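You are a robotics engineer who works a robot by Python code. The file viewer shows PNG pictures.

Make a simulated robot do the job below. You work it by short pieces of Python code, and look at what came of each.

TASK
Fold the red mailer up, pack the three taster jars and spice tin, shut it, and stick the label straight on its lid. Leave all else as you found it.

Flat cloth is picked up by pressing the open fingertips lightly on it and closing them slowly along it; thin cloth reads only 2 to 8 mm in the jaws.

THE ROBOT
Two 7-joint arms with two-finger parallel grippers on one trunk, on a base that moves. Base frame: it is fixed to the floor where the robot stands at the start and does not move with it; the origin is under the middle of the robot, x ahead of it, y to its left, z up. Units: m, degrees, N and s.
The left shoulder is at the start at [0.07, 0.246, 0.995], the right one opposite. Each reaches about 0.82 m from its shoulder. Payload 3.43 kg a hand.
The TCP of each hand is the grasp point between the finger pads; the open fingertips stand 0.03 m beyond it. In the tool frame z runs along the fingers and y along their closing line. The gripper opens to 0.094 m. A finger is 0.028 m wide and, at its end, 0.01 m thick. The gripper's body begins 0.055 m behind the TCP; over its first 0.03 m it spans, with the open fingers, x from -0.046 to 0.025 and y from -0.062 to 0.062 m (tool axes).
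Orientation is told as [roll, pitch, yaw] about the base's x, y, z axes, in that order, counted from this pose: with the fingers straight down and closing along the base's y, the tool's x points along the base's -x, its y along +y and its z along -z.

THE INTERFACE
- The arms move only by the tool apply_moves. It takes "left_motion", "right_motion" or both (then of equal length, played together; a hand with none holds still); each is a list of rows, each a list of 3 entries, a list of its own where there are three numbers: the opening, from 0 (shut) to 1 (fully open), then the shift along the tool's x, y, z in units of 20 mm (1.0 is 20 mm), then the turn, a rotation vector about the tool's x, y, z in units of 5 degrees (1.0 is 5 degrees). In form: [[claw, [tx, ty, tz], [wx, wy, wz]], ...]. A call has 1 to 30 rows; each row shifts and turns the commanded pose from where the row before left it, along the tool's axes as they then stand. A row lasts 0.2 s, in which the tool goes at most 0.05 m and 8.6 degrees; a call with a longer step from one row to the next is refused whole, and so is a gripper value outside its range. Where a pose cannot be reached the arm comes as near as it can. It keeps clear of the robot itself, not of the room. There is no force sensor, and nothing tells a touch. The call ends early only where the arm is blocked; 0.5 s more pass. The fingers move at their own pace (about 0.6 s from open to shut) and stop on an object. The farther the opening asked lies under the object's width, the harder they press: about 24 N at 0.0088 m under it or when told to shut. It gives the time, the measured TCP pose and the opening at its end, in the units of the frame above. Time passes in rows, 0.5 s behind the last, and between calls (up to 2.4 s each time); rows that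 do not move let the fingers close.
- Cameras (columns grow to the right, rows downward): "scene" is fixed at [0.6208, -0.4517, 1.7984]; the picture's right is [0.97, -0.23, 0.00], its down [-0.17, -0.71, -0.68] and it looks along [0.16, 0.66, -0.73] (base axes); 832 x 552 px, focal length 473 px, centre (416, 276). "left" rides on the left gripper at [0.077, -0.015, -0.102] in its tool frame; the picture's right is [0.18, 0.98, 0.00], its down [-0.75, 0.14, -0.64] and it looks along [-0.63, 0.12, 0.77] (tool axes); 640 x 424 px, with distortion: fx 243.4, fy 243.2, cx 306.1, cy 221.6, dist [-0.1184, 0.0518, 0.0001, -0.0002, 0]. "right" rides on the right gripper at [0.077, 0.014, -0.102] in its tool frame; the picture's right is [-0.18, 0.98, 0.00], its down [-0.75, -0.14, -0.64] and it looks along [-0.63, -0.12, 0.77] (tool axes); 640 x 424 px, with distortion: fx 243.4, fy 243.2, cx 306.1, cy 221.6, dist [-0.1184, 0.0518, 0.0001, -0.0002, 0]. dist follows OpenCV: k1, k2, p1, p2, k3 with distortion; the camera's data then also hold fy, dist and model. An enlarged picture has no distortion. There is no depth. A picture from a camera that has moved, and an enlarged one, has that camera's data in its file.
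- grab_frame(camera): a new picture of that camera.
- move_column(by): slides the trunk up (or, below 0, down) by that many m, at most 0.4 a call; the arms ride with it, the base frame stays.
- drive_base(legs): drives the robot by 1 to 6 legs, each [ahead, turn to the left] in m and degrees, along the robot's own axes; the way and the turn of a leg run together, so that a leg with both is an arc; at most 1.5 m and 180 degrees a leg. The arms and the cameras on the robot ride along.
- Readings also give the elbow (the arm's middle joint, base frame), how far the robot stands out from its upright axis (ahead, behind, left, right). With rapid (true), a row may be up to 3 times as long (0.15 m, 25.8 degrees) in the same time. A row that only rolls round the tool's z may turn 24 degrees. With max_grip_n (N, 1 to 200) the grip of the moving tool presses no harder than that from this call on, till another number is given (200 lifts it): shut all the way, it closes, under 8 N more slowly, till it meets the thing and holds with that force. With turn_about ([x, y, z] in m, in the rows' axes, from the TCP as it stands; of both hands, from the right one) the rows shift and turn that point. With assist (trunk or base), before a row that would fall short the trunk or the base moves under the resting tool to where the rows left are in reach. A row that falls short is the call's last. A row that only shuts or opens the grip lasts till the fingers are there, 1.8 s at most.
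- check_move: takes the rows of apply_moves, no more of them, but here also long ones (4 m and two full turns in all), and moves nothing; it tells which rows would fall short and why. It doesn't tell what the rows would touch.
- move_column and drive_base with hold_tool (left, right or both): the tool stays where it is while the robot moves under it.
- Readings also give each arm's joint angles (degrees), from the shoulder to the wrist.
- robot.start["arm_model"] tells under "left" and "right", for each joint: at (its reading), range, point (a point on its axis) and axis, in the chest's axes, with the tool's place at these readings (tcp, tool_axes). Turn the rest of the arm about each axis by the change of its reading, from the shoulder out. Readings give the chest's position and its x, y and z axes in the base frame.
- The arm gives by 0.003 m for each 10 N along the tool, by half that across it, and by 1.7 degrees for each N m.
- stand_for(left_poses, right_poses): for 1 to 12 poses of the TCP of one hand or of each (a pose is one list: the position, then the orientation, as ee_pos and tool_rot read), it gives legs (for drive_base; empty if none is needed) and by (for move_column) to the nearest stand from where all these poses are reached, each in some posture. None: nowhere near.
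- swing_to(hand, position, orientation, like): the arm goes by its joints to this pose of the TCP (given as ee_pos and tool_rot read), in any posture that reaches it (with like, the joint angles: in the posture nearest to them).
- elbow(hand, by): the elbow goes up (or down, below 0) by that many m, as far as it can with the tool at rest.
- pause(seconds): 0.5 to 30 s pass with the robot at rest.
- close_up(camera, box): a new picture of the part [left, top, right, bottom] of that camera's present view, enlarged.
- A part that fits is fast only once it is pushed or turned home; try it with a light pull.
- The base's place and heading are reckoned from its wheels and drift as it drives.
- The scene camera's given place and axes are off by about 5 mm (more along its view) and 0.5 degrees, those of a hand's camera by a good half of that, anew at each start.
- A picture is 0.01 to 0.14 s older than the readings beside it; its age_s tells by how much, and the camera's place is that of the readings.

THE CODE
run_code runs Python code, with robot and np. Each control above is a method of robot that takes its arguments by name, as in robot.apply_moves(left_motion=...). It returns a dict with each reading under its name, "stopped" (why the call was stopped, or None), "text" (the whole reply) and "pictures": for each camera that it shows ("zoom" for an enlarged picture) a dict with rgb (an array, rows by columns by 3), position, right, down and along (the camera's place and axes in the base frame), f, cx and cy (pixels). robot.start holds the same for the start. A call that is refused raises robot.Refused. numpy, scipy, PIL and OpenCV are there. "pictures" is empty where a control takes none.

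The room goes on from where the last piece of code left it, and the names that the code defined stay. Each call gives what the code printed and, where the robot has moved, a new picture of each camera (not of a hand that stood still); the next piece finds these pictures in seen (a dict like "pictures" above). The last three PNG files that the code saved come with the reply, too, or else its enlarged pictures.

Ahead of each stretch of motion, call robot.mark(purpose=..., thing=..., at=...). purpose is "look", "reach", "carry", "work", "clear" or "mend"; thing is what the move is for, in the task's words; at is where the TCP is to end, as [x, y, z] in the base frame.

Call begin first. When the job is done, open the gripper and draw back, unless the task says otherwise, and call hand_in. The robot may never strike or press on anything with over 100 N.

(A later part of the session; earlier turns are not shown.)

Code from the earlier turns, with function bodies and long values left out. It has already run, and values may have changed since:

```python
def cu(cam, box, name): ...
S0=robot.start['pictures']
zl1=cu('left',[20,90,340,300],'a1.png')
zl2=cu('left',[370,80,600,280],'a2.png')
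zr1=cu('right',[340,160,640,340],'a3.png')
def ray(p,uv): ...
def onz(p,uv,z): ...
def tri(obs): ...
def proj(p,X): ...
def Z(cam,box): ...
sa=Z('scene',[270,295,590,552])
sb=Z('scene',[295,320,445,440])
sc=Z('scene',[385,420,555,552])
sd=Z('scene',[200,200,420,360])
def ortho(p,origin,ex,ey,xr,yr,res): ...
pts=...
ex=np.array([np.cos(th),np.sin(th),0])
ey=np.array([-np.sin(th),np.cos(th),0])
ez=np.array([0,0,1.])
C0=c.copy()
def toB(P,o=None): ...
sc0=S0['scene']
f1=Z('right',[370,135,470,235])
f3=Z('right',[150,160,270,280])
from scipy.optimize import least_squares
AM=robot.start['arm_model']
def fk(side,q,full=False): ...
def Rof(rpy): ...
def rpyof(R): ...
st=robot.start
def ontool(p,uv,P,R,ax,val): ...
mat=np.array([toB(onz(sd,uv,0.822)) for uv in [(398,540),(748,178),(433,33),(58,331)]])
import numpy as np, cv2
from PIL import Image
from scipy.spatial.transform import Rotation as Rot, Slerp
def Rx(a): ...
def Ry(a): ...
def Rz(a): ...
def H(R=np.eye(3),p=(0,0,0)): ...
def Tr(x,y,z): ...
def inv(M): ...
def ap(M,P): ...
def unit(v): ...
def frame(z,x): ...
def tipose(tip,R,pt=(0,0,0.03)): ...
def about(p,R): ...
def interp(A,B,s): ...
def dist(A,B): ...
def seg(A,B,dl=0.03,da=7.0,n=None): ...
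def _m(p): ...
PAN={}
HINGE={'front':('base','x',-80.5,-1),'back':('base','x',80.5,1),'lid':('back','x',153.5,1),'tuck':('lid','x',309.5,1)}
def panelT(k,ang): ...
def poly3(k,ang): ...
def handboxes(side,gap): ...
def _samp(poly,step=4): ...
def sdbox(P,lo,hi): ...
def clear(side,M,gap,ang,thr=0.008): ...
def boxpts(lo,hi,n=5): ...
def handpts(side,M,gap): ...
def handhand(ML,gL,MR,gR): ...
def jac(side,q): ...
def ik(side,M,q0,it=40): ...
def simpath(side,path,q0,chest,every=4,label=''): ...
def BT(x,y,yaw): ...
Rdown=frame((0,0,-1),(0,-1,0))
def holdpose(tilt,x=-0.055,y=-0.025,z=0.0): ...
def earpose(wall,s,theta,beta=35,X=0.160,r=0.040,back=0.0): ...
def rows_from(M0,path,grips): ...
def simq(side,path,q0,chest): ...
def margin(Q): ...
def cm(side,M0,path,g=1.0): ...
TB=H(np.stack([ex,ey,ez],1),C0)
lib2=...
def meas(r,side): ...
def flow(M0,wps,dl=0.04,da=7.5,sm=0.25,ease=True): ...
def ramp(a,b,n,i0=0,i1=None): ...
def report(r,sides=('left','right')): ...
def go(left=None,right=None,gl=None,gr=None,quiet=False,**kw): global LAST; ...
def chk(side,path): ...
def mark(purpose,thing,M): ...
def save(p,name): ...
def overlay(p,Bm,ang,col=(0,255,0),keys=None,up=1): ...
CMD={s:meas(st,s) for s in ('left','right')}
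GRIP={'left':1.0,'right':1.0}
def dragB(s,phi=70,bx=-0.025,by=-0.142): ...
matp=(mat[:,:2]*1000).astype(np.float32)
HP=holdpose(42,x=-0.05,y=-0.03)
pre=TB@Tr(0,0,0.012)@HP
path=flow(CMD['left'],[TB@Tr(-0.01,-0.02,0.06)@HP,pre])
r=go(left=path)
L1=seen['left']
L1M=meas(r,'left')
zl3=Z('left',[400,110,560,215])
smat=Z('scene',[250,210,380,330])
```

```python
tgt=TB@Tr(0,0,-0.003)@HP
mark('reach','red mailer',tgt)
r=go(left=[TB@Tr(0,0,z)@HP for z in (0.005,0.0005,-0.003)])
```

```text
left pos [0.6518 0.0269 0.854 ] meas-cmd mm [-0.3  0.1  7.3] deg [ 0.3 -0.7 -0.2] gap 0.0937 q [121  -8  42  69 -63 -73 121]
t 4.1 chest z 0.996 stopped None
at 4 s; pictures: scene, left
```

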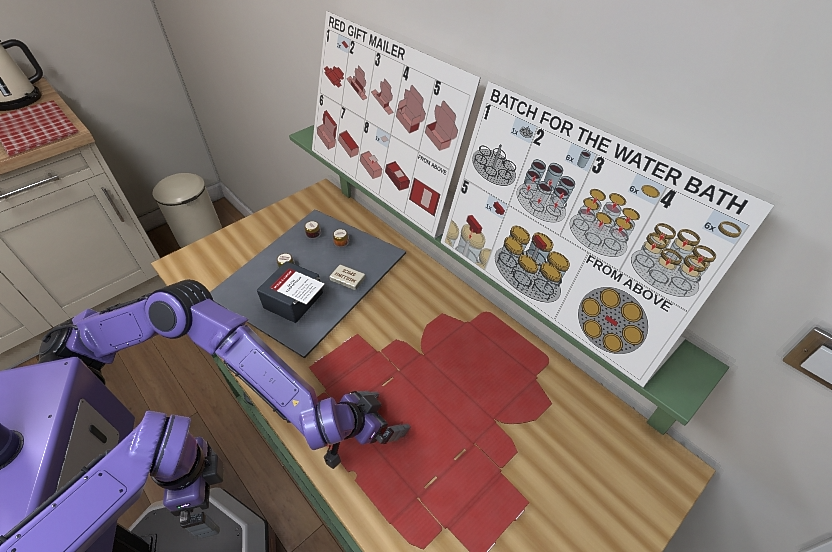

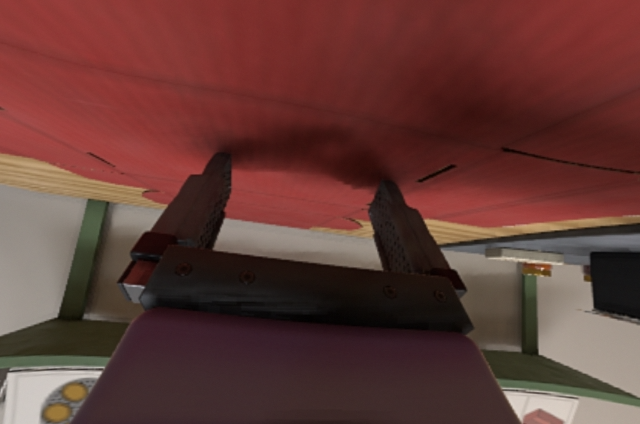

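```python
Mm=meas(r,'left'); print([ap(Mm,(0.014,y,0.03)) for y in (-0.052,0.052)])
C0=np.array([0.7095,0.0005,0.8225]); TBold=TB.copy(); TB=H(np.stack([ex,ey,ez],1),C0)
HPb=inv(TB)@TBold@HP; HPb[2,3]=HP[2,3]
PZ=-0.0038
path=[TB@Tr(0,0,PZ)@dragB(s)@HPb for s in (0,0.04,0.1,0.16,0.2)]
mark('carry','red mailer',TB@Tr(0,0,PZ)@dragB(1)@HPb)
r=go(left=path)
p=robot.grab_frame(camera='scene')['pictures']['scene']
save(overlay(Z('scene',[240,280,600,552]),TB@dragB(0.2),{}),'a1.png')
```

```text
[array([ 0.6858, -0.0138,  0.8225]), array([0.6356, 0.0773, 0.8224])]
left pos [0.6394 0.0213 0.8558] meas-cmd mm [0.8 1.2 5.4] deg [ 0.1 -0.5  0.6] gap 0.094 q [125  -2  44  80 -74 -64 114]
t 5.7 chest z 0.9945 stopped None
at 6 s; pictures: scene, left, a1.png
```

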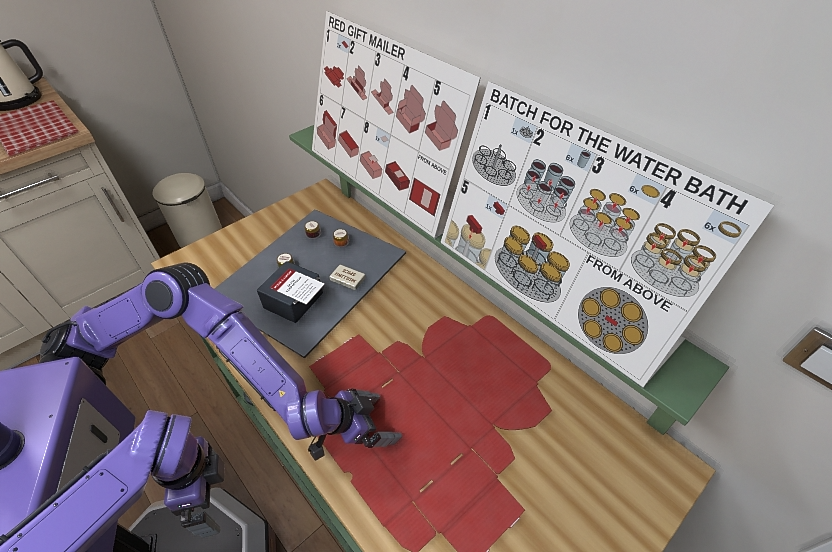

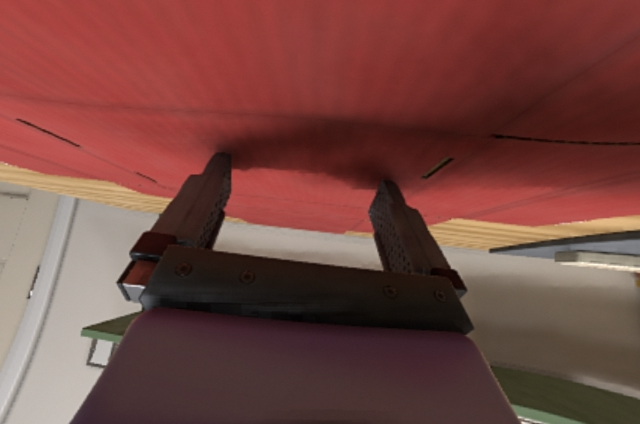

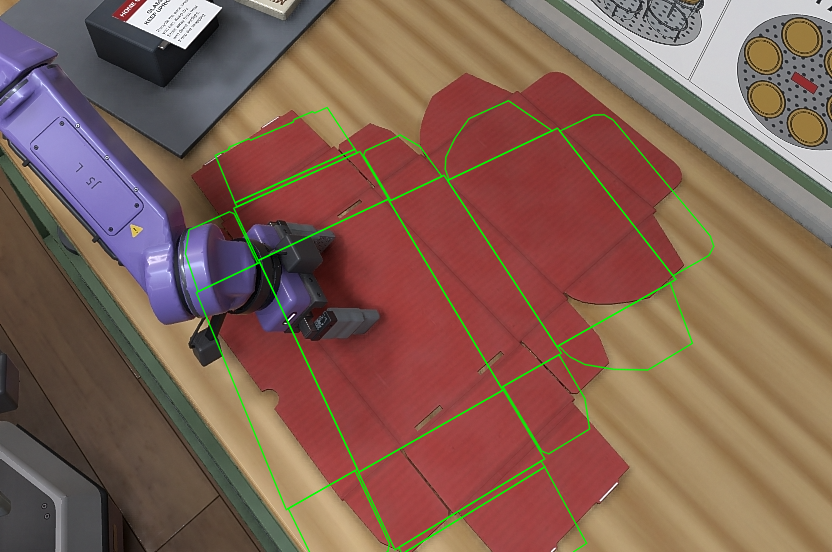

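```python
CAL={'scene':np.zeros(6),'left':np.zeros(6),'right':np.zeros(6)}
def fix(p,cam,cal=None):
    x=CAL[cam] if cal is None else cal; q=dict(p)
    A=np.stack([p['right'],p['down'],p['along']],1); U,_,Vt=np.linalg.svd(A); A=U@Vt
    q['position']=np.array(p['position'])+A@x[:3]; A=A@Rot.from_rotvec(x[3:]).as_matrix()
    q['right'],q['down'],q['along']=A.T; return q
Mnow=meas(r,'left'); sfin=Z('scene',[345,380,415,450]); save(sfin,'a1.png')
lf=Z('left',[190,135,420,215]); save(lf,'a2.png')
print(proj(sfin,[ap(Mnow,(x,y,0.03)) for x in (0.014,-0.014) for y in (-0.057,-0.047,0.047,0.057)]))
print(proj(lf,[ap(Mnow,(x,y,0.03)) for x in (0.014,-0.014) for y in (-0.057,-0.047,0.047,0.057)]))
```

```text
[[492.5175 519.2442]
 [475.7113 487.5379]
 [326.9791 206.9427]
 [312.0774 178.8294]
 [559.0048 452.5098]
 [541.683  420.9807]
 [388.4511 142.0683]
 [373.1048 114.135 ]]
[[ 59.7394 142.6769]
 [108.964  151.0551]
 [533.8219 223.3677]
 [575.351  230.4361]
 [ 68.4915 255.4309]
 [111.9975 261.9993]
 [491.0873 319.2326]
 [528.4912 324.8797]]
at 6 s; pictures: a1.png, a2.png
```

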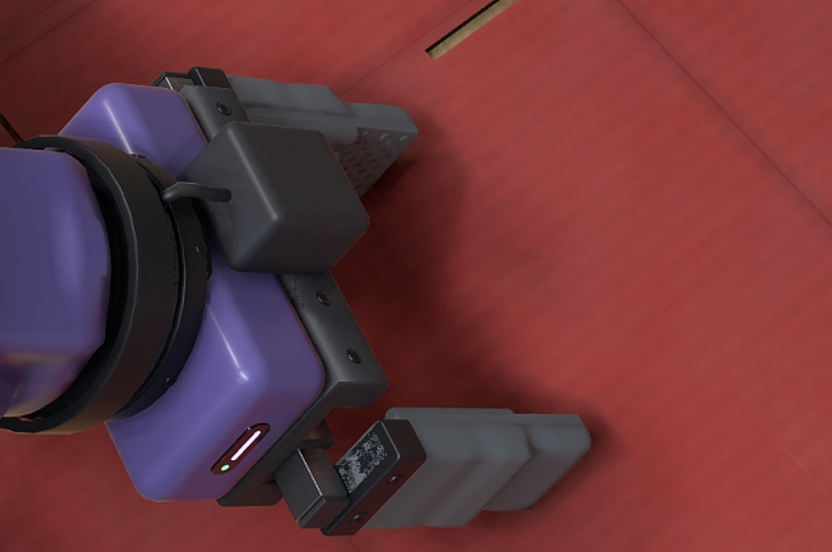

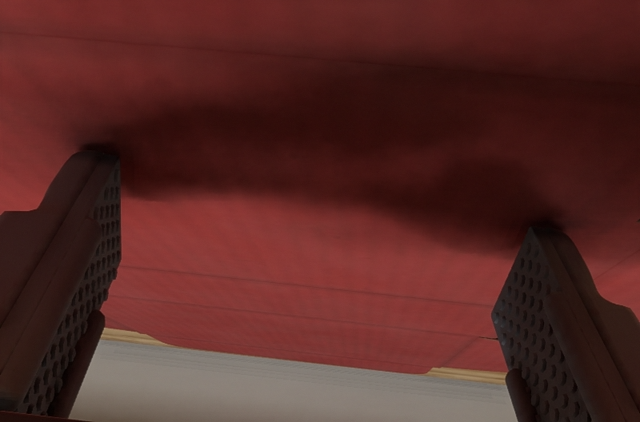

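```python
MR0=meas(st,'right')
KNOWN=[('scene',sfin,ap(Mnow,(-0.0135,0.047,0.03)),(418,133)),('scene',sfin,ap(Mnow,(-0.0135,-0.047,0.03)),(580,415)),
('left',lf,ap(Mnow,(0.0135,-0.047,0.03)),(118,155)),('left',lf,ap(Mnow,(0.0135,0.047,0.03)),(530,227)),('left',lf,ap(Mnow,(-0.0135,-0.047,0.03)),(121,259)),('left',lf,ap(Mnow,(-0.0135,0.047,0.03)),(491,314)),
('right',f1,ap(MR0,(0.0135,0.047,0.03)),(170,68)),('right',f1,ap(MR0,(-0.0135,0.047,0.03)),(165,238)),('right',f3,ap(MR0,(0.0135,-0.047,0.03)),(386,61)),('right',f3,ap(MR0,(-0.0135,-0.047,0.03)),(438,180))]
TRK=[([('scene',sb,(135,217)),('left',zl1,(551,105)),('right',zr1,(458,96))],0.8225),
([('scene',sb,(359,63)),('left',zl1,(603,251)),('right',zr1,(478,217))],0.8225),
([('scene',sb,(176,524)),('left',zl1,(310,68))],0.8225),([('scene',sc,(81,434)),('left',zl1,(62,162))],0.8225),
([('scene',sc,(665,346)),('left',zl1,(153,363))],0.8225),
([('scene',sb,(338,402)),('left',zl3,(200,176))],0.8225),([('scene',sb,(343,408)),('left',zl3,(230,181)),('left',zl1,(432,253))],0.8225),
([('scene',sb,(391,361)),('left',zl3,(57,254))],0.8225),([('scene',sb,(396,367)),('left',zl3,(82,258)),('left',zl1,(447,277))],0.8225),
([('scene',sd,(328,199)),('left',zl2,(422,205))],None),([('scene',sd,(422,87)),('left',zl2,(466,319))],None),([('scene',sd,(520,114)),('left',zl2,(339,371))],None)]
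X0=np.array([tri([(p,uv) for c_,p,uv in o])[0] for o,z in TRK])
def perp(p,uv,X):
    o,d=ray(p,uv); v=X-o; e=v-d*(v@d); return e, v@d
def resid(x,show=False):
    cal={'scene':x[:6],'left':x[6:12],'right':x[12:18]}; X=x[18:].reshape(-1,3); R_=[]
    for cam,p,P,uv in KNOWN:
        e,L=perp(fix(p,cam,cal[cam]),uv,P); R_+=list(e/0.0007)
        if show: print(cam,np.round(e*1000,1))
    for (o,z),P in zip(TRK,X):
        for cam,p,uv in o:
            e,L=perp(fix(p,cam,cal[cam]),uv,P); R_+=list(e/(0.0005+L*0.0015))
            if show: print(cam,np.round(e*1000,1),end=' ')
        if show: print(P)
        if z: R_.append((P[2]-z)/0.0007)
    R_+=list(x[:6]/np.array([.005,.005,.008,.009,.009,.009]))+list(x[6:12]/np.array([.003]*3+[.005]*3))+list(x[12:18]/np.array([.003]*3+[.005]*3))
    return np.array(R_)
sol=least_squares(resid,np.r_[np.zeros(18),X0.ravel()],loss='soft_l1',x_scale=1e-3)
resid(sol.x,True)
for i,k in enumerate(CAL): CAL[k]=sol.x[6*i:6*i+6]; print(k,CAL[k][:3]*1000,np.degrees(CAL[k][3:]))
W={k:onz(fix(p,'scene'),uv,0.8225) for k,(p,uv) in pts.items()}
print((W['fl']+W['fr']+W['bl']+W['br'])/4)
for a,b in [('fl','fr'),('bl','br'),('fl','bl'),('fr','br'),('Lin_b','Rin_b'),('ftl','ftr')]:
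    d=W[b]-W[a]; print(a,b,round(np.linalg.norm(d),4),round(np.degrees(np.arctan2(d[1],d[0])),2))
```

```text
scene [ 0.2 -0.4 -0.2]
scene [-0.3  0.5  0.2]
left [ 0.  -0.1  0. ]
left [-0.4  0.1 -0.8]
left [ 0.1 -0.2  0.2]
left [-0.1  0.2  0.2]
right [ 0.1 -0.2  0. ]
right [-0.5 -0.1 -0.4]
right [ 0.1 -0.   0. ]
right [0.1 0.2 0. ]
scene [-2.6 -1.7 -0.9] left [0.2 0.  0.1] right [0.2 0.4 0.6] [0.5048 0.2028 0.8223]
scene [-2.6 -0.5 -0.4] left [0.4 0.2 0.4] right [ 0.  -0.1 -0.2] [0.6326 0.2715 0.8224]
scene [-1.2 -1.7 -0.7] left [ 0.3  0.4 -0.1] [0.5093 0.0318 0.8226]
scene [-1.3 -1.1 -0.3] left [ 0.5  0.5 -0.1] [ 0.6219 -0.1777  0.8226]
scene [-2.1 -0.9 -0.8] left [1.1 0.6 0.9] [ 0.8896 -0.2074  0.8224]
scene [5.  0.6 0.2] left [-0.2 -0.1 -0.3] [0.5979 0.0767 0.8228]
scene [3.3 9.7 5.1] left [0.6 0.3 1. ] left [-42.4 -35.4 -27.2] [0.598  0.0851 0.822 ]
scene [5.2 0.1 0.1] left [-0.3 -0.  -0.4] [0.6267 0.0912 0.8228]
scene [ 6.8 12.9  7.1] left [0.8 0.7 2.4] left [-35.9 -28.7 -27.5] [0.6301 0.1048 0.8217]
scene [ 0.1 -0.7 -0.7] left [-0.   0.1  0.2] [0.4784 0.5546 0.8577]
scene [-0.3  0.6  0.7] left [ 0.1 -0.2 -0.2] [0.5653 0.676  0.8581]
scene [ 0.2 -0.7 -0.8] left [-0.1  0.2  0.2] [0.6436 0.617  0.8574]
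scene [-3.375   0.8474  9.1477] [-0.2719 -0.0926  0.938 ]
left [-0.6695  1.8671 -3.2413] [ 0.4061 -0.0871  0.2613]
right [-3.3122 -1.4582  1.8304] [-0.0136  0.0595  0.0212]
[ 0.6998 -0.0004  0.8225]
fl fr 0.241 -61.67
bl br 0.241 -61.64
fl bl 0.1588 28.37
fr br 0.1589 28.39
Lin_b Rin_b 0.5432 -61.79
ftl ftr 0.2388 -61.79
at 6 s; pictures: none, as the robot has not moved
```

```python
TRK[6]=(TRK[6][0][:2],0.8225); TRK[8]=(TRK[8][0][:2],0.8225)
X0=np.array([tri([(p,uv) for c_,p,uv in o])[0] for o,z in TRK])
sol=least_squares(resid,np.r_[np.zeros(18),X0.ravel()],loss='soft_l1',x_scale=1e-3)
resid(sol.x,True)
for i,k in enumerate(CAL): CAL[k]=sol.x[6*i:6*i+6]; print(k,CAL[k][:3]*1000,np.degrees(CAL[k][3:]))
W={k:onz(fix(p,'scene'),uv,0.8225) for k,(p,uv) in pts.items()}
print((W['fl']+W['fr']+W['bl']+W['br'])/4)
for a,b in [('fl','fr'),('bl','br'),('fl','bl'),('fr','br'),('Lin_b','Rin_b'),('ftl','ftr')]:
    d=W[b]-W[a]; print(a,b,round(np.linalg.norm(d),4),round(np.degrees(np.arctan2(d[1],d[0])),2))
for k in ('position','right','down','along'): print(k,L1[k],zl3[k])
print(inv(L1M)@np.r_[L1['position'],1], inv(meas(st,'left'))@np.r_[zl1['position'],1], inv(Mnow)@np.r_[lf['position'],1])
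```

```text
scene [ 0.2 -0.6 -0.3]
scene [-1.   0.4  0.1]
left [0.1 0.2 0.2]
left [-0.1  0.1  0.1]
left [ 0.1 -0.2  0.4]
left [ 0.2 -0.   0.8]
right [ 0.1 -0.2  0. ]
right [-0.5 -0.1 -0.4]
right [ 0.1 -0.   0. ]
right [0.1 0.2 0. ]
scene [-0.7 -0.5 -0.3] left [-0.1 -0.  -0. ] right [0.4 0.2 0.6] [0.5053 0.2033 0.8224]
scene [-0.2  0.   0. ] left [ 0.2 -0.1  0.1] right [-0.1  0.1 -0. ] [0.6333 0.273  0.8225]
scene [ 0.7 -0.4 -0.3] left [-0.2  0.1 -0.1] [0.5111 0.032  0.8226]
scene [ 0.4 -0.1 -0. ] left [-0.2  0.1 -0.2] [ 0.6256 -0.1775  0.8226]
scene [-0.2 -0.6 -0.2] left [ 0.2  0.4 -0.2] [ 0.8947 -0.2055  0.8226]
scene [ 4.1 -0.5 -0.4] left [-0.2  0.1 -0.1] [0.5969 0.075  0.8226]
scene [-0.3  4.   2.2] left [ 0.  -0.3 -0.6] [0.5943 0.0769 0.8228]
scene [ 4.3 -0.8 -0.4] left [-0.2  0.1 -0.1] [0.6256 0.09   0.8226]
scene [-0.5  3.6  2. ] left [ 0.  -0.3 -0.6] [0.6226 0.0919 0.8228]
scene [ 0.1 -0.4 -0.4] left [-0.   0.1  0.1] [0.4747 0.5495 0.8628]
scene [-0.4  0.7  0.8] left [ 0.1 -0.2 -0.2] [0.5603 0.6724 0.8624]
scene [ 0.1 -0.4 -0.4] left [-0.   0.1  0.1] [0.6388 0.6154 0.8614]
scene [-3.0292  1.4258  6.1306] [-0.1551 -0.235   0.4367]
left [-1.2354  0.3805 -3.9265] [ 0.0143  0.2027 -0.0953]
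right [-3.484  -1.5101  1.7603] [-0.0427  0.12    0.0387]
[ 0.7006 -0.      0.8225]
fl fr 0.2415 -61.2
bl br 0.2416 -61.15
fl bl 0.1594 28.95
fr br 0.1596 28.92
Lin_b Rin_b 0.5446 -61.3
ftl ftr 0.2392 -61.32
position [ 0.549  -0.0464  0.8846] [ 0.549  -0.0464  0.8846]
right [-0.5973  0.793  -0.1198] [-0.5973  0.793  -0.1198]
down [0.047  0.1837 0.9818] [0.047  0.1837 0.9818]
along [ 0.8007  0.5808 -0.147 ] [ 0.8007  0.5808 -0.147 ]
[ 0.0779 -0.0155 -0.1017  1.    ] [ 0.0773 -0.0151 -0.1017  1.    ] [ 0.0786 -0.0132 -0.1     1.    ]
at 6 s; pictures: none, as the robot has not moved
```

```python
rr=robot.grab_frame(camera='left'); print(rr['text']); 
print(LAST['text'][:200])
pl_=rr['pictures']['left']; print(pl_['position'],lf['position'],seen['left']['position'])
for nm,p,M in (('start',S0['left'],meas(st,'left')),('L1',L1,L1M),('now',pl_,Mnow)):
    A=H(np.stack([p['right'],p['down'],p['along']],1),p['position']); D=inv(M)@A; print(nm,D[:3,3],Rot.from_matrix(D[:3,:3]).as_rotvec(degrees=True))
```

```text
taken
time: 5.7
left_ee_pos: [0.6394, 0.0213, 0.8558]
left_tool_rot: [0.0, -42.5, 15.6]
left_finger_gap: 0.094
left_joint angles: [124.7, -2.0, 44.0, 80.3, -73.7, -63.5, 114.5]
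left_elbow: [0.3188, 0.2155, 
[ 0.5221 -0.0252  0.8764] [ 0.5221 -0.0252  0.8764] [ 0.5221 -0.0252  0.8764]
start [ 0.0773 -0.0151 -0.1017] [-33.2822 -27.5778  75.9942]
L1 [ 0.0779 -0.0155 -0.1017] [-33.2941 -27.7161  75.9869]
now [ 0.0786 -0.0132 -0.1   ] [-33.2232 -27.7446  76.0217]
at 6 s; pictures: none, as the robot has not moved
```

```python
def camT(p):
    A=np.stack([p['right'],p['down'],p['along']],1); U,_,Vt=np.linalg.svd(A); return H(U@Vt,p['position'])
MOUNT={s:inv(meas(st,s))@camT(S0[s]) for s in ('left','right')}
MOUNT['left'][:3,3]=[0.0772,-0.0150,-0.1018]; print(MOUNT['right'][:3,3]); MOUNT['right'][:3,3]=[0.077,0.0143,-0.1018]
def tcpcam(p,side): return camT(p)@inv(MOUNT[side])
Mnow=tcpcam(lf,'left'); MR0=tcpcam(f1,'right')
KNOWN=[('scene',sfin,ap(Mnow,(-0.0135,0.047,0.03)),(418,133)),('scene',sfin,ap(Mnow,(-0.0135,-0.047,0.03)),(580,415)),
('left',lf,ap(Mnow,(0.0135,-0.047,0.03)),(118,155)),('left',lf,ap(Mnow,(0.0135,0.047,0.03)),(530,227)),('left',lf,ap(Mnow,(-0.0135,-0.047,0.03)),(121,259)),('left',lf,ap(Mnow,(-0.0135,0.047,0.03)),(491,314)),
('right',f1,ap(MR0,(0.0135,0.047,0.03)),(170,68)),('right',f1,ap(MR0,(-0.0135,0.047,0.03)),(165,238)),('right',f3,ap(MR0,(0.0135,-0.047,0.03)),(386,61)),('right',f3,ap(MR0,(-0.0135,-0.047,0.03)),(438,180))]
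print('tip z',[ap(Mnow,(0.014,y,0.03))[2] for y in (-0.052,0.052)])
ZC=0.8218
TRK[5]=([('scene',sb,(338,402)),('left',zl3,(230,181))],ZC); TRK[6]=([('scene',sb,(343,408)),('left',zl3,(200,176))],ZC)
TRK[7]=([('scene',sb,(391,361)),('left',zl3,(82,258))],ZC); TRK[8]=([('scene',sb,(396,367)),('left',zl3,(57,254))],ZC)
TRK=[(o,ZC if z else None) for o,z in TRK]
sol=least_squares(resid,np.r_[np.zeros(18),X0.ravel()],loss='soft_l1',x_scale=1e-3)
resid(sol.x,True)
for i,k in enumerate(CAL): CAL[k]=sol.x[6*i:6*i+6]; print(k,CAL[k][:3]*1000,np.degrees(CAL[k][3:]))
W={k:onz(fix(p,'scene'),uv,ZC) for k,(p,uv) in pts.items()}
print((W['fl']+W['fr']+W['bl']+W['br'])/4)
for a,b in [('fl','fr'),('bl','br'),('fl','bl'),('fr','br'),('Lin_b','Rin_b'),('ftl','ftr')]:
    d=W[b]-W[a]; print(a,b,round(np.linalg.norm(d),4),round(np.degrees(np.arctan2(d[1],d[0])),2))
```

```text
[ 0.0746  0.0162 -0.1013]
tip z [np.float64(0.8221234931291849), np.float64(0.8220723210273193)]
scene [ 0.4 -0.6 -0.3]
scene [-1.1  0.5  0.1]
left [0.  0.2 0. ]
left [-0.1  0.1 -0.2]
left [ 0.  -0.1  0.1]
left [ 0.2 -0.   0.6]
right [ 0.4 -0.2  0.1]
right [-0.3 -0.2 -0.3]
right [0. 0. 0.]
right [0.1 0.1 0. ]
scene [-0.8 -0.3 -0.1] left [ 0.3 -0.1  0.1] right [-0.2  0.3  0.2] [0.505  0.2044 0.8217]
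scene [-0.6  0.2  0.2] left [ 0.3 -0.1  0.2] right [-0.2  0.1 -0.1] [0.6328 0.2739 0.8217]
scene [ 0.2 -0.  -0. ] left [-0.1  0.  -0. ] [0.5104 0.0333 0.8218]
scene [0.1 0.1 0. ] left [-0.1 -0.  -0. ] [ 0.625  -0.1766  0.8218]
scene [-0.1 -0.7 -0.2] left [ 0.1  0.4 -0.3] [ 0.8944 -0.2051  0.8219]
scene [0.7 0.6 0.3] left [-0.1 -0.1 -0.2] [0.5932 0.077  0.822 ]
scene [1.  0.6 0.3] left [-0.1 -0.1 -0.2] [0.5954 0.0733 0.822 ]
scene [0.4 0.4 0.2] left [-0.1 -0.1 -0.2] [0.6215 0.0923 0.8219]
scene [0.8 0.3 0.2] left [-0.1 -0.  -0.2] [0.6237 0.0883 0.822 ]
scene [ 0.1 -0.5 -0.6] left [-0.   0.1  0.1] [0.4745 0.5516 0.8605]
scene [-0.3  0.6  0.8] left [ 0.1 -0.2 -0.2] [0.5604 0.6745 0.8603]
scene [ 0.1 -0.4 -0.4] left [-0.   0.1  0.1] [0.639  0.6171 0.8596]
scene [-3.1663  1.039   7.0507] [-0.1811 -0.2344  0.4819]
left [ 0.4556 -1.6066 -3.3523] [-0.1318  0.1281 -0.0981]
right [-1.1707 -0.1223  3.4216] [ 0.0596  0.1376 -0.1448]
[0.7004 0.0006 0.8218]
fl fr 0.2415 -61.23
bl br 0.2416 -61.19
fl bl 0.1594 28.9
fr br 0.1596 28.88
Lin_b Rin_b 0.5446 -61.34
ftl ftr 0.2393 -61.35
at 6 s; pictures: none, as the robot has not moved
```

```python
K_=0.9893
PAN={k:[(x*K_,y*K_) for x,y in p] for k,p in PAN.items()}
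HINGE={k:(a,b,v*K_,s) for k,(a,b,v,s) in HINGE.items()}
SAMP={k:_samp(p) for k,p in PAN.items()}
th=np.radians(-61.2); ex=np.array([np.cos(th),np.sin(th),0]); ey=np.array([-np.sin(th),np.cos(th),0])
C0=np.array([0.7004,0.0006,0.8220]); TB=H(np.stack([ex,ey,ez],1),C0)
def ZF(cam,box): return fix(Z(cam,box),cam)
def GF(cam): return fix(robot.grab_frame(camera=cam)['pictures'][cam],cam)
def redmask(rgb):
    a=rgb.astype(float); return (a[...,0]>1.55*a[...,1])&(a[...,0]>1.4*a[...,2])&(a[...,0]>35)
def woodmask(rgb):
    a=rgb.astype(float); return (a[...,0]<1.55*a[...,1])&(a[...,0]>1.05*a[...,1])&(a[...,1]>1.1*a[...,2])
from scipy.ndimage import distance_transform_edt, map_coordinates, binary_dilation, binary_opening
def outline_pts():
    out={}
    for k,p in PAN.items():
        P=np.array(p); L=[]
        for a,b in zip(P,np.roll(P,-1,0)):
            n=max(1,int(np.linalg.norm(b-a)/5))
            for i in range(n):
                q=a+(b-a)*(i+.5)/n
                if all(cv2.pointPolygonTest(np.array(p2,np.float32),(float(q[0]),float(q[1])),True)<-3 for k2,p2 in PAN.items() if k2!=k): L.append([q[0]/1000,q[1]/1000,0])
        if L: out[k]=np.array(L)
    return out
OUT=outline_pts()
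def fitflat(p,x0,ang={},keys=None):
    m=binary_opening(redmask(p['rgb']),iterations=2); w=woodmask(p['rgb'])
    edge=m&binary_dilation(~m)&binary_dilation(w,iterations=4); dt=distance_transform_edt(~edge)
    P=np.vstack([ap(panelT(k,ang),v) for k,v in OUT.items() if keys is None or k in keys])
    def f(x):
        uv=proj(p,ap(TB@BT(*x),P)); return map_coordinates(dt,[uv[:,1],uv[:,0]],order=1,cval=50)
    x=np.array(x0,float)
    for sc_ in (15,5,1.5): x=least_squares(f,x,loss='cauchy',f_scale=sc_,x_scale=[.001,.001,.3],diff_step=None).x
    print('fit',np.round(x,4),'inliers',(f(x)<2).sum(),'/',len(P)); return x
print('initial',fitflat(fix(sa,'scene'),[0,0,0]))
p=ZF('scene',[240,280,600,552]); bx_=fitflat(p,[0,0,-1.5]); save(overlay(p,TB@BT(*bx_),{}),'a1.png')
sF=fix(sc0,'scene')
print('table',[ap(inv(TB),onz(sF,uv,0.8203)) for uv in [(151,263),(326,179),(714,469),(358,549)]])
mat=np.array([ap(inv(TB),onz(fix(sd,'scene'),uv,0.826)) for uv in [(398,540),(748,178),(433,33),(58,331)]]); print(mat)
pe=ZF('scene',[200,330,400,552]); save(pe,'a2.png')
```

```text
fit [-0.0003 -0.0005 -0.1619] inliers 352 / 394
initial [-0.0003 -0.0005 -0.1619]
fit [ 0.0006 -0.0084 -2.1478] inliers 333 / 394
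table [array([-0.8789, -0.2125, -0.0017]), array([-0.8702,  0.3961, -0.0017]), array([ 0.4846,  0.3974, -0.0017]), array([ 0.1115, -0.2217, -0.0017])]
[[-0.3018 -0.0638  0.004 ]
 [-0.4061  0.3563  0.004 ]
 [-0.7506  0.2701  0.004 ]
 [-0.6454 -0.1521  0.004 ]]
at 6 s; pictures: a1.png, a2.png
```

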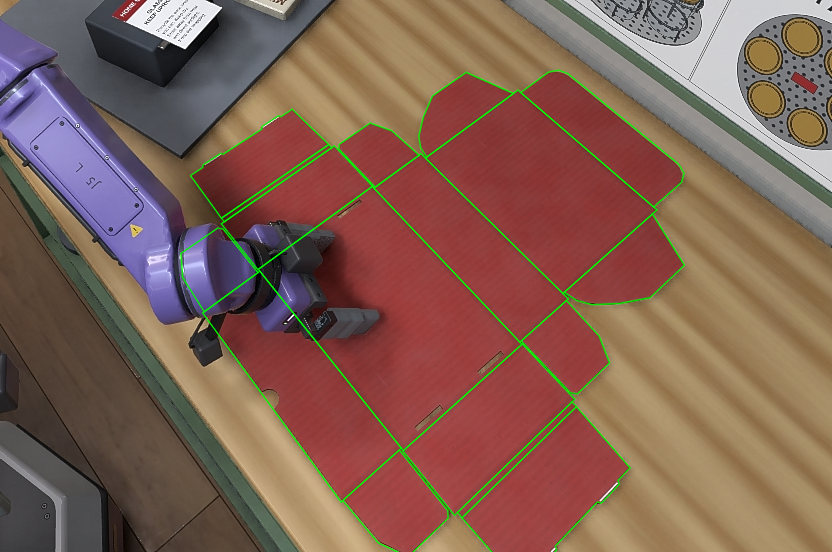

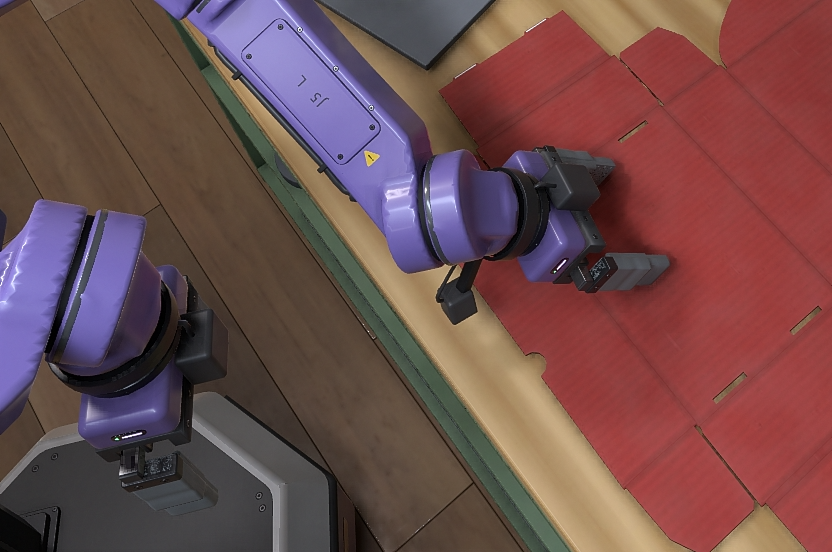

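```python
def report(r,sides=('left','right')):
    for s in sides:
        M=meas(r,s); e=(M[:3,3]-CMD[s][:3,3])*1000; rv=np.degrees(Rot.from_matrix(M[:3,:3]@CMD[s][:3,:3].T).as_rotvec())
        p=r['pictures'].get(s) or robot.grab_frame(camera=s)['pictures'][s]
        Mc=tcpcam(p,s); e2=(Mc[:3,3]-CMD[s][:3,3])*1000; rv2=np.degrees(Rot.from_matrix(Mc[:3,:3]@CMD[s][:3,:3].T).as_rotvec())
        NOW[s]=interp(M,Mc,0.6)
        print(s,'T',np.round(ap(inv(TB),NOW[s][:3,3])*1000,1),'err(T axes) ee',np.round(e@TB[:3,:3],1),'cam',np.round(e2@TB[:3,:3],1),'deg',np.round(rv2@TB[:3,:3],1),'gap',r[s+'_finger_gap'],'q',np.round(r[s+'_joint angles']).astype(int))
    print('t',r['time'],'chest z',r['chest position'][2],'stopped',r['stopped'])
NOW={}
print('L1 cam-cmd',(tcpcam(L1,'left')[:3,3]-pre[:3,3])*1000,'right start cam-cmd',(MR0[:3,3]-CMD['right'][:3,3])*1000)
B0=BT(*bx_)
RP=Rz(-8)@Rx(38)@Rdown     # right hand: leaning toward the robot
def rpress(Bm,z,yaw=0): return TB@tipose(ap(Bm,(0.150,0.02,z)),Rz(yaw)@RP,(0.014,0,0.03))
pre=rpress(B0,0.008)
path=flow(CMD['right'],[TB@Tr(-0.01,-0.03,0.05)@inv(TB)@pre,pre])
HL=inv(TB@B0)@CMD['left']
def rotB(s): return BT(0.0006+0.014*np.sin(np.pi*s*0.8),-0.0084-0.048*s,-2.15-67.85*s)
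matp=(mat[:,:2]*1000).astype(np.float32)
for s in np.linspace(0,1,11):
    P=np.vstack([ap(rotB(s),poly3(k,{})) for k in PAN])[:,:2]*1000
    print(round(s,1),round(-max(cv2.pointPolygonTest(matp,(float(x),float(y)),True) for x,y in P)),handhand(TB@rotB(s)@HL,0.094,rpress(rotB(s),0),0.0)[0],end='; ')
print(len(path),chk('right',path+[rpress(rotB(s),-0.003,-20*s) for s in np.linspace(0,1,8)]),chk('left',[TB@rotB(s)@HL for s in np.linspace(0,1,8)]))
mark('reach','red mailer',pre)
r=go(right=path,gr=ramp(1,0.05,len(path),0,6))
```

```text
L1 cam-cmd [-0.7039  0.9137 -1.0168] right start cam-cmd [ 2.3776  1.9    -0.4655]
0.0 27 0.0731; 0.1 29 0.0792; 0.2 38 0.0866; 0.3 49 0.094; 0.4 65 0.0985; 0.5 82 0.0997; 0.6 95 0.1014; 0.7 105 0.1043; 0.8 115 0.1082; 0.9 126 0.113; 1.0 139 0.1174; 13 every row is in reach every row is in reach
right T [148.8   1.   40.3] err(T axes) ee [-1.   2.6 -0.2] cam [-1.6  2.2  0.2] deg [ 0.1 -0.1  0.1] gap 0.0042 q [104  14  60  45 -52 -51  20]
t 9.9 chest z 0.9951 stopped None
at 10 s; pictures: scene, right
```

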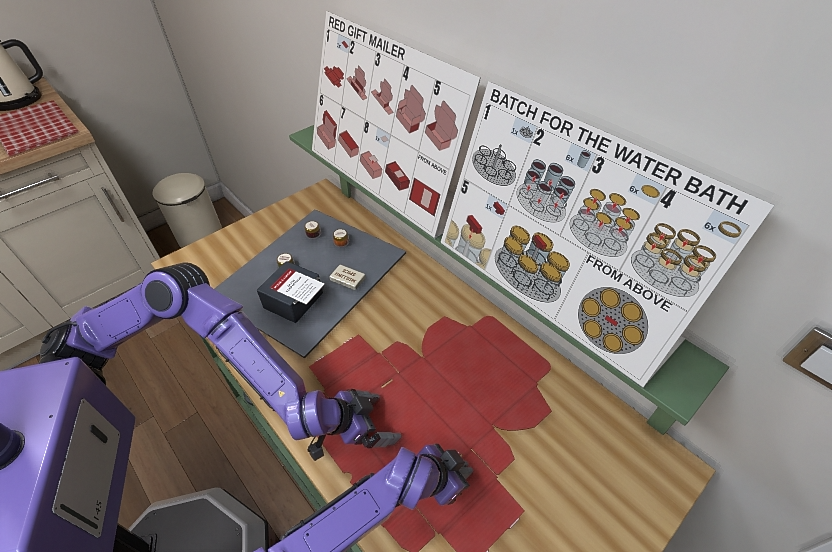

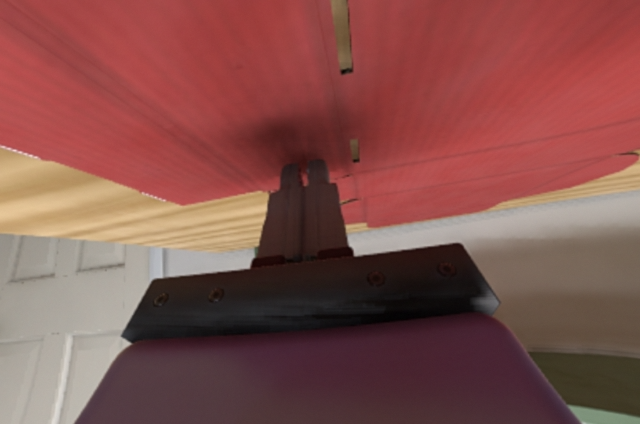

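```python
CMD['right'][:3,3]+=TB[:3,:3]@np.array([-0.0012,0.0025,-0.0001]); CMD['left'][:3,3]+=[-0.0004,0.0005,-0.0005]
HL=inv(TB@B0)@CMD['left']; zl=ap(HL,(0.014,0,0.03))[2]; print('left cmd tip z',zl)
HL0=Tr(0,0,-zl)@HL
ss=[0.03,0.09,0.17,0.25,0.33,0.41,0.46]
Lp=[TB@B0@Tr(0,0,-0.003)@HL0,TB@B0@Tr(0,0,-0.0017)@HL0]+[TB@rotB(s)@Tr(0,0,-0.0017)@HL0 for s in ss]
Rp=[rpress(B0,0.001),rpress(B0,-0.0033)]+[rpress(rotB(s),-0.0033,-20*s) for s in ss]
mark('carry','red mailer',rpress(rotB(1),-0.0033,-20))
r=go(left=Lp,right=Rp)
p=ZF('scene',[240,280,600,552]); print('plan',rotB(0.46)[:2,3],-2.15-67.85*0.46); bx_=fitflat(p,[0.013,-0.03,-31]); save(overlay(p,TB@BT(*bx_),{}),'a1.png')
```

```text
left cmd tip z -0.0037999999999998937
left T [-48.1 -37.6  32.5] err(T axes) ee [-1.7 -0.9  2.8] cam [-1.3 -0.8  2.4] deg [-0.   0.1  0. ] gap 0.094 q [122  14  49  88 -87 -43  78]
right T [ 148.  -101.5   32.8] err(T axes) ee [0.4 1.9 4.9] cam [0.6 1.9 3. ] deg [ 0.8 -0.3 -0.1] gap 0.0042 q [123  30  43  86 -75 -40  55]
t 12.2 chest z 0.995 stopped None
plan [ 0.0134 -0.0305] -33.361
fit [  0.0054  -0.0329 -15.9877] inliers 272 / 394
at 12 s; pictures: scene, right, left, a1.png
```

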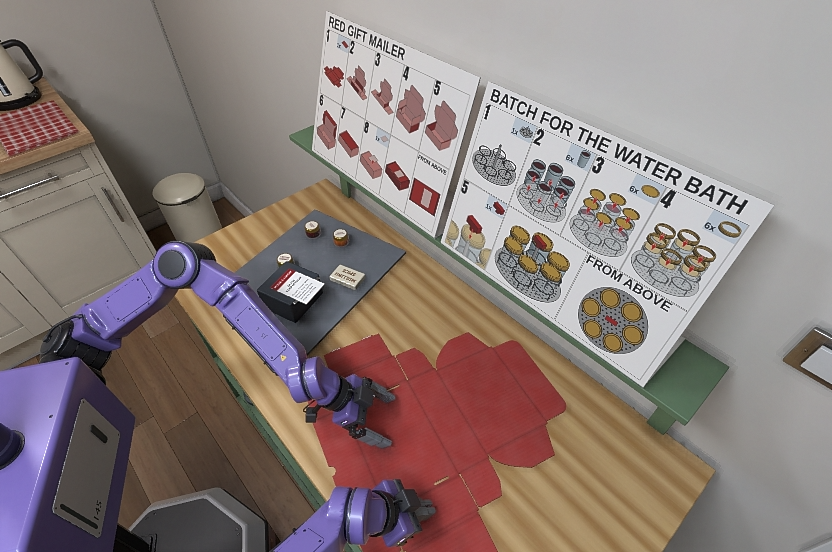

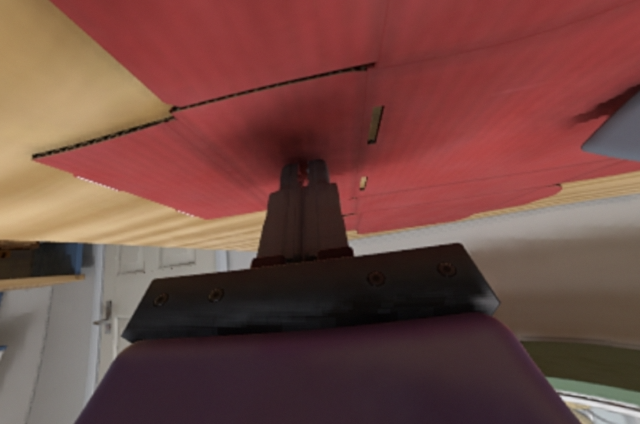

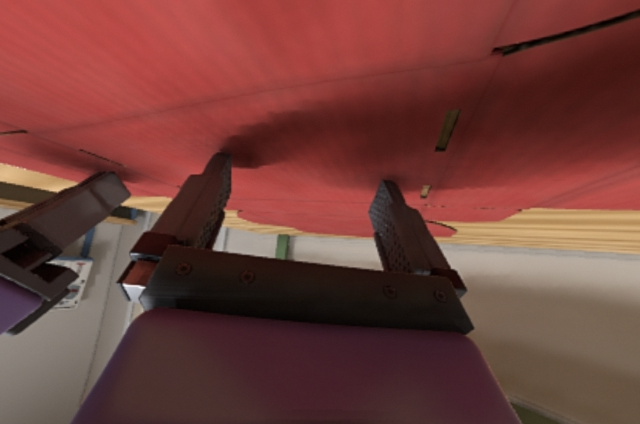

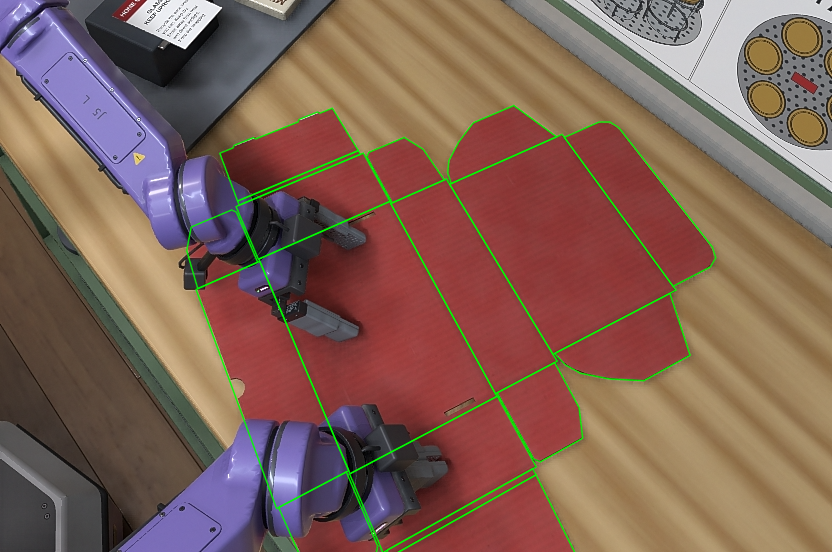

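```python
YH=0.0805*K_
def earpose(wall,s,theta,beta=35,X=0.158,r=0.038,back=0.0):
    sg=1 if wall=='back' else -1
    er=np.array([0,sg,0.]); xh=np.array([s,0,0.]); b=np.radians(beta)
    R=frame(-np.cos(b)*xh-np.sin(b)*er,-er)
    M=tipose((s*X,sg*(YH+r),-0.0008),R,(0,0,0.03+back))
    return about((0,sg*YH,0),Rx(sg*theta))@M
qR=np.array(LAST['right_joint angles'])
for h in (0.995,1.1,1.2):
 for bf in (20,35):
  for bx,phi in ((-0.02,70),(0.02,75),(0.02,65)):
    chest=inv(TB)@Tr(0,0,h)
    M0=Tr(0,0,h-0.995)@inv(TB)@CMD['right']
    Ba=BT(0.0,-0.09,-24); Bb=BT(bx,-0.22+{65:0.065,70:0.078,75:0.088}[phi],-phi)
    p1=flow(M0,[Tr(0.06,-0.15,0.06)@M0,Ba@earpose('front',1,0,bf,back=0.05),Ba@earpose('front',1,0,bf)],0.05,10)
    p2=[interp(Ba,Bb,s)@earpose('front',1,0,bf) for s in np.linspace(0,1,6)]
    p3=[Bb@earpose('front',1,t,bf) for t in list(range(0,136,15))+[110,90]]
    p4=flow(p3[-1],[Bb@earpose('front',1,90,bf,back=0.07),Bb@Tr(0.05,0,0.06)@earpose('back',1,0,35,back=0.05),Bb@earpose('back',1,0,35,back=0.05)],0.05,10)
    p5=[Bb@earpose('back',1,t,35) for t in range(0,136,15)]
    Q,w=simq('right',p1+p2+p3+p4+p5,qR,chest); n=np.cumsum([len(p1),len(p2),len(p3)-2,2+len(p4),len(p5)])-1
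    sub=p1[3::6]+p2[::2]+p3[::2]+[p3[-1]]+p4[4::8]+[p4[-1]]+p5[1::2]
    print(h,bf,bx,phi,'err %.3f'%w,[np.round(Q[i]).astype(int).tolist() for i in n[1:]]); print('     ',len(p1[3::6]),len(sub),cm('right',M0,sub)[:140])
```

```text
0.995 20 -0.02 70 err 0.078 [[138, 147, -20, 144, -94, 10, -172], [162, 57, -10, 138, 75, -37, -105], [111, 43, 9, 67, 91, -117, -7], [154, -23, -15, 142, 164, -80, -172]]
      3 21 right hand would fall short: row 6, 7, 8, 9, 10, 11, 12, 13, 14, 15 (row 6: joint 4 at its end (1 is at the shoulder); short by 0.024 m and 
0.995 20 0.02 75 err 0.069 [[170, 112, -46, 144, -89, 49, -172], [159, 112, 8, 139, 89, 30, -172], [36, 60, 142, 66, 9, -100, 23], [29, 89, 139, 142, -148, -44, 30]]
      3 21 right hand would fall short: row 6, 7, 8, 9, 10, 11, 12, 13, 14 (row 6: joint 4 at its end (1 is at the shoulder); short by 0.018 m and 5.0 
0.995 20 0.02 65 err 0.057 [[133, 147, 4, 144, -66, -14, -172], [67, 95, 95, 127, -1, -39, -40], [67, 48, 100, 34, 41, -131, 31], [76, 94, 92, 135, -131, -23, -2]]
      3 21 right hand would fall short: row 7, 8, 9, 10, 11, 15, 16 (row 7: joint 4 at its end (1 is at the shoulder); short by 0.029 m and 8.0 degrees
0.995 35 -0.02 70 err 0.137 [[122, -23, 28, 144, -51, 164, -166], [27, 82, 147, 137, 99, 40, -172], [170, 123, 11, 107, 115, 69, -172], [158, 85, 8, 144, 7, 39, -165]]
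      3 20 right hand would fall short: row 6, 7, 8, 9, 10, 11, 12, 13, 14, 15 (row 6: joint 4 at its end (1 is at the shoulder); short by 0.055 m and 
0.995 35 0.02 75 err 0.120 [[122, -18, 26, 144, -51, 164, -168], [26, 83, 147, 134, 101, 37, -172], [170, 130, 17, 105, 106, 74, -172], [163, 77, 2, 142, 0, 40, -152]]
      3 20 right hand would fall short: row 6, 7, 8, 9, 10, 11, 12, 13, 14, 15 (row 6: joint 4 at its end (1 is at the shoulder); short by 0.045 m and 
0.995 35 0.02 65 err 0.166 [[5, 77, 116, 144, -96, 66, -172], [30, 83, 147, 133, 98, 45, -172], [170, 126, 17, 103, 110, 76, -172], [170, 58, -12, 135, -42, 20, -92]]
      3 20 right hand would fall short: row 6, 7, 8, 9, 10, 11, 12, 13, 14, 15 (row 6: joint 4 at its end (1 is at the shoulder); short by 0.028 m and 
1.1 20 -0.02 70 err 0.164 [[14, 65, 98, 133, -100, 61, -172], [1, 81, 143, 127, -5, -20, -63], [-7, 93, 147, 108, -164, 55, 111], [5, 75, 147, 135, -164, -38, 21]]
      3 21 right hand would fall short: row 7, 9, 10 (row 7: joint 7 at its end (1 is at the shoulder); short by 0.005 m and 1.0 degrees; another postu
1.1 20 0.02 75 err 0.151 [[-18, 55, 134, 132, -98, 45, -172], [6, 82, 139, 126, 7, -17, -74], [-7, 92, 147, 104, -164, 56, 111], [6, 75, 147, 133, -164, -41, 26]]
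      3 21 right hand would fall short: row 7, 9, 10 (row 7: joint 7 at its end (1 is at the shoulder); short by 0.008 m and 2.0 degrees; another postu
1.1 20 0.02 65 err 0.205 [[71, 73, 42, 132, -106, 70, -154], [-7, 96, 147, 126, -164, 33, 73], [-66, 147, 147, 74, -163, 142, 61], [6, 84, 147, 126, -164, -17, 16]]
      3 21 right hand would fall short: row 15, 16, 17 (row 15: the arm is stretched; short by 0.02 m and 7.0 degrees; another posture of the arm reach
1.1 35 -0.02 70 err 0.064 [[142, 147, -35, 131, -115, 38, -172], [170, 110, -14, 136, 77, 37, -172], [84, 42, 27, 48, 88, -120, -7], [133, -20, -20, 132, 164, -86, -172]]
      3 20 right hand would fall short: row 6, 7, 8, 9, 10, 11, 12, 13, 14, 15 (row 6: joint 7 at its end (1 is at the shoulder); short by 0.007 m and 
1.1 35 0.02 75 err 0.148 [[146, 147, -35, 128, -113, 42, -172], [170, 111, -12, 132, 78, 36, -172], [170, 136, 11, 100, 96, 72, -172], [104, 79, 42, 133, -29, 43, -139]]
      3 20 right hand would fall short: row 6, 7, 8, 9, 10, 11, 12, 13, 14, 15 (row 6: joint 7 at its end (1 is at the shoulder); short by 0.01 m and 3
1.1 35 0.02 65 err 0.243 [[132, 147, -16, 134, -121, 21, -149], [134, 54, 3, 113, 45, -52, -76], [66, 34, 45, 12, 98, -144, 24], [60, 25, 37, 2, 89, -99, -128]]
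      3 20 right hand would fall short: row 7, 8, 9, 10, 11, 12, 13, 14, 15, 16 (row 7: joint 7 at its end (1 is at the shoulder); short by 0.007 m and
1.2 20 -0.02 70 err 0.019 [[40, 51, 64, 112, -107, 83, -166], [79, 67, 46, 112, -137, 37, 41], [55, 26, 13, 9, -154, 138, 85], [106, 44, 15, 121, -59, 67, -103]]
      3 21 right hand would fall short: row 15, 16 (row 15: the arm is stretched; short by 0.016 m and 5.0 degrees; another posture of the arm reaches 
1.2 20 0.02 75 err 0.036 [[40, 50, 65, 111, -103, 86, -168], [73, 70, 54, 111, -134, 35, 40], [53, 28, 19, 7, -155, 135, 88], [0, 61, 147, 119, -164, -31, 7]]
      3 21 right hand would fall short: row 15, 16, 17 (row 15: the arm is stretched; short by 0.018 m and 6.0 degrees; another posture of the arm reac
1.2 20 0.02 65 err 0.226 [[48, 61, 57, 111, -114, 77, -150], [95, 62, 27, 103, -148, 53, 48], [82, 60, 38, 68, -164, 88, 95], [45, 21, 45, 2, -138, 89, -24]]
      3 21 right hand would fall short: row 15, 16, 17, 18 (row 15: the arm is stretched; short by 0.054 m and 18.0 degrees; another posture of the arm
1.2 35 -0.02 70 err 0.227 [[-12, 42, 118, 111, -115, 65, -172], [107, 49, 18, 110, 66, -42, -106], [45, 31, 129, 14, 14, -128, 11], [37, 13, 136, 2, 17, -85, -166]]
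      3 20 right hand would fall short: row 14, 15 (row 14: joint 7 at its end (1 is at the shoulder); short by 0.083 m and 24.0 degrees; another postu
1.2 35 0.02 75 err 0.224 [[-17, 36, 128, 110, -115, 60, -172], [105, 54, 21, 109, 65, -40, -105], [44, 32, 131, 14, 14, -126, 10], [37, 14, 139, 2, 17, -81, -169]]
      3 20 right hand would fall short: row 15, 16 (row 15: the arm is stretched; short by 0.018 m and 6.0 degrees; another posture of the arm reaches 
1.2 35 0.02 65 err 0.196 [[13, 58, 93, 113, -111, 76, -164], [110, 45, 9, 100, 63, -59, -93], [55, 32, 46, 8, 93, -135, 10], [45, 21, 48, 2, 92, -89, -152]]
      3 20 right hand would fall short: row 15, 16, 17 (row 15: the arm is stretched; short by 0.055 m and 17.0 degrees; another posture of the arm rea
at 12 s; pictures: scene
```

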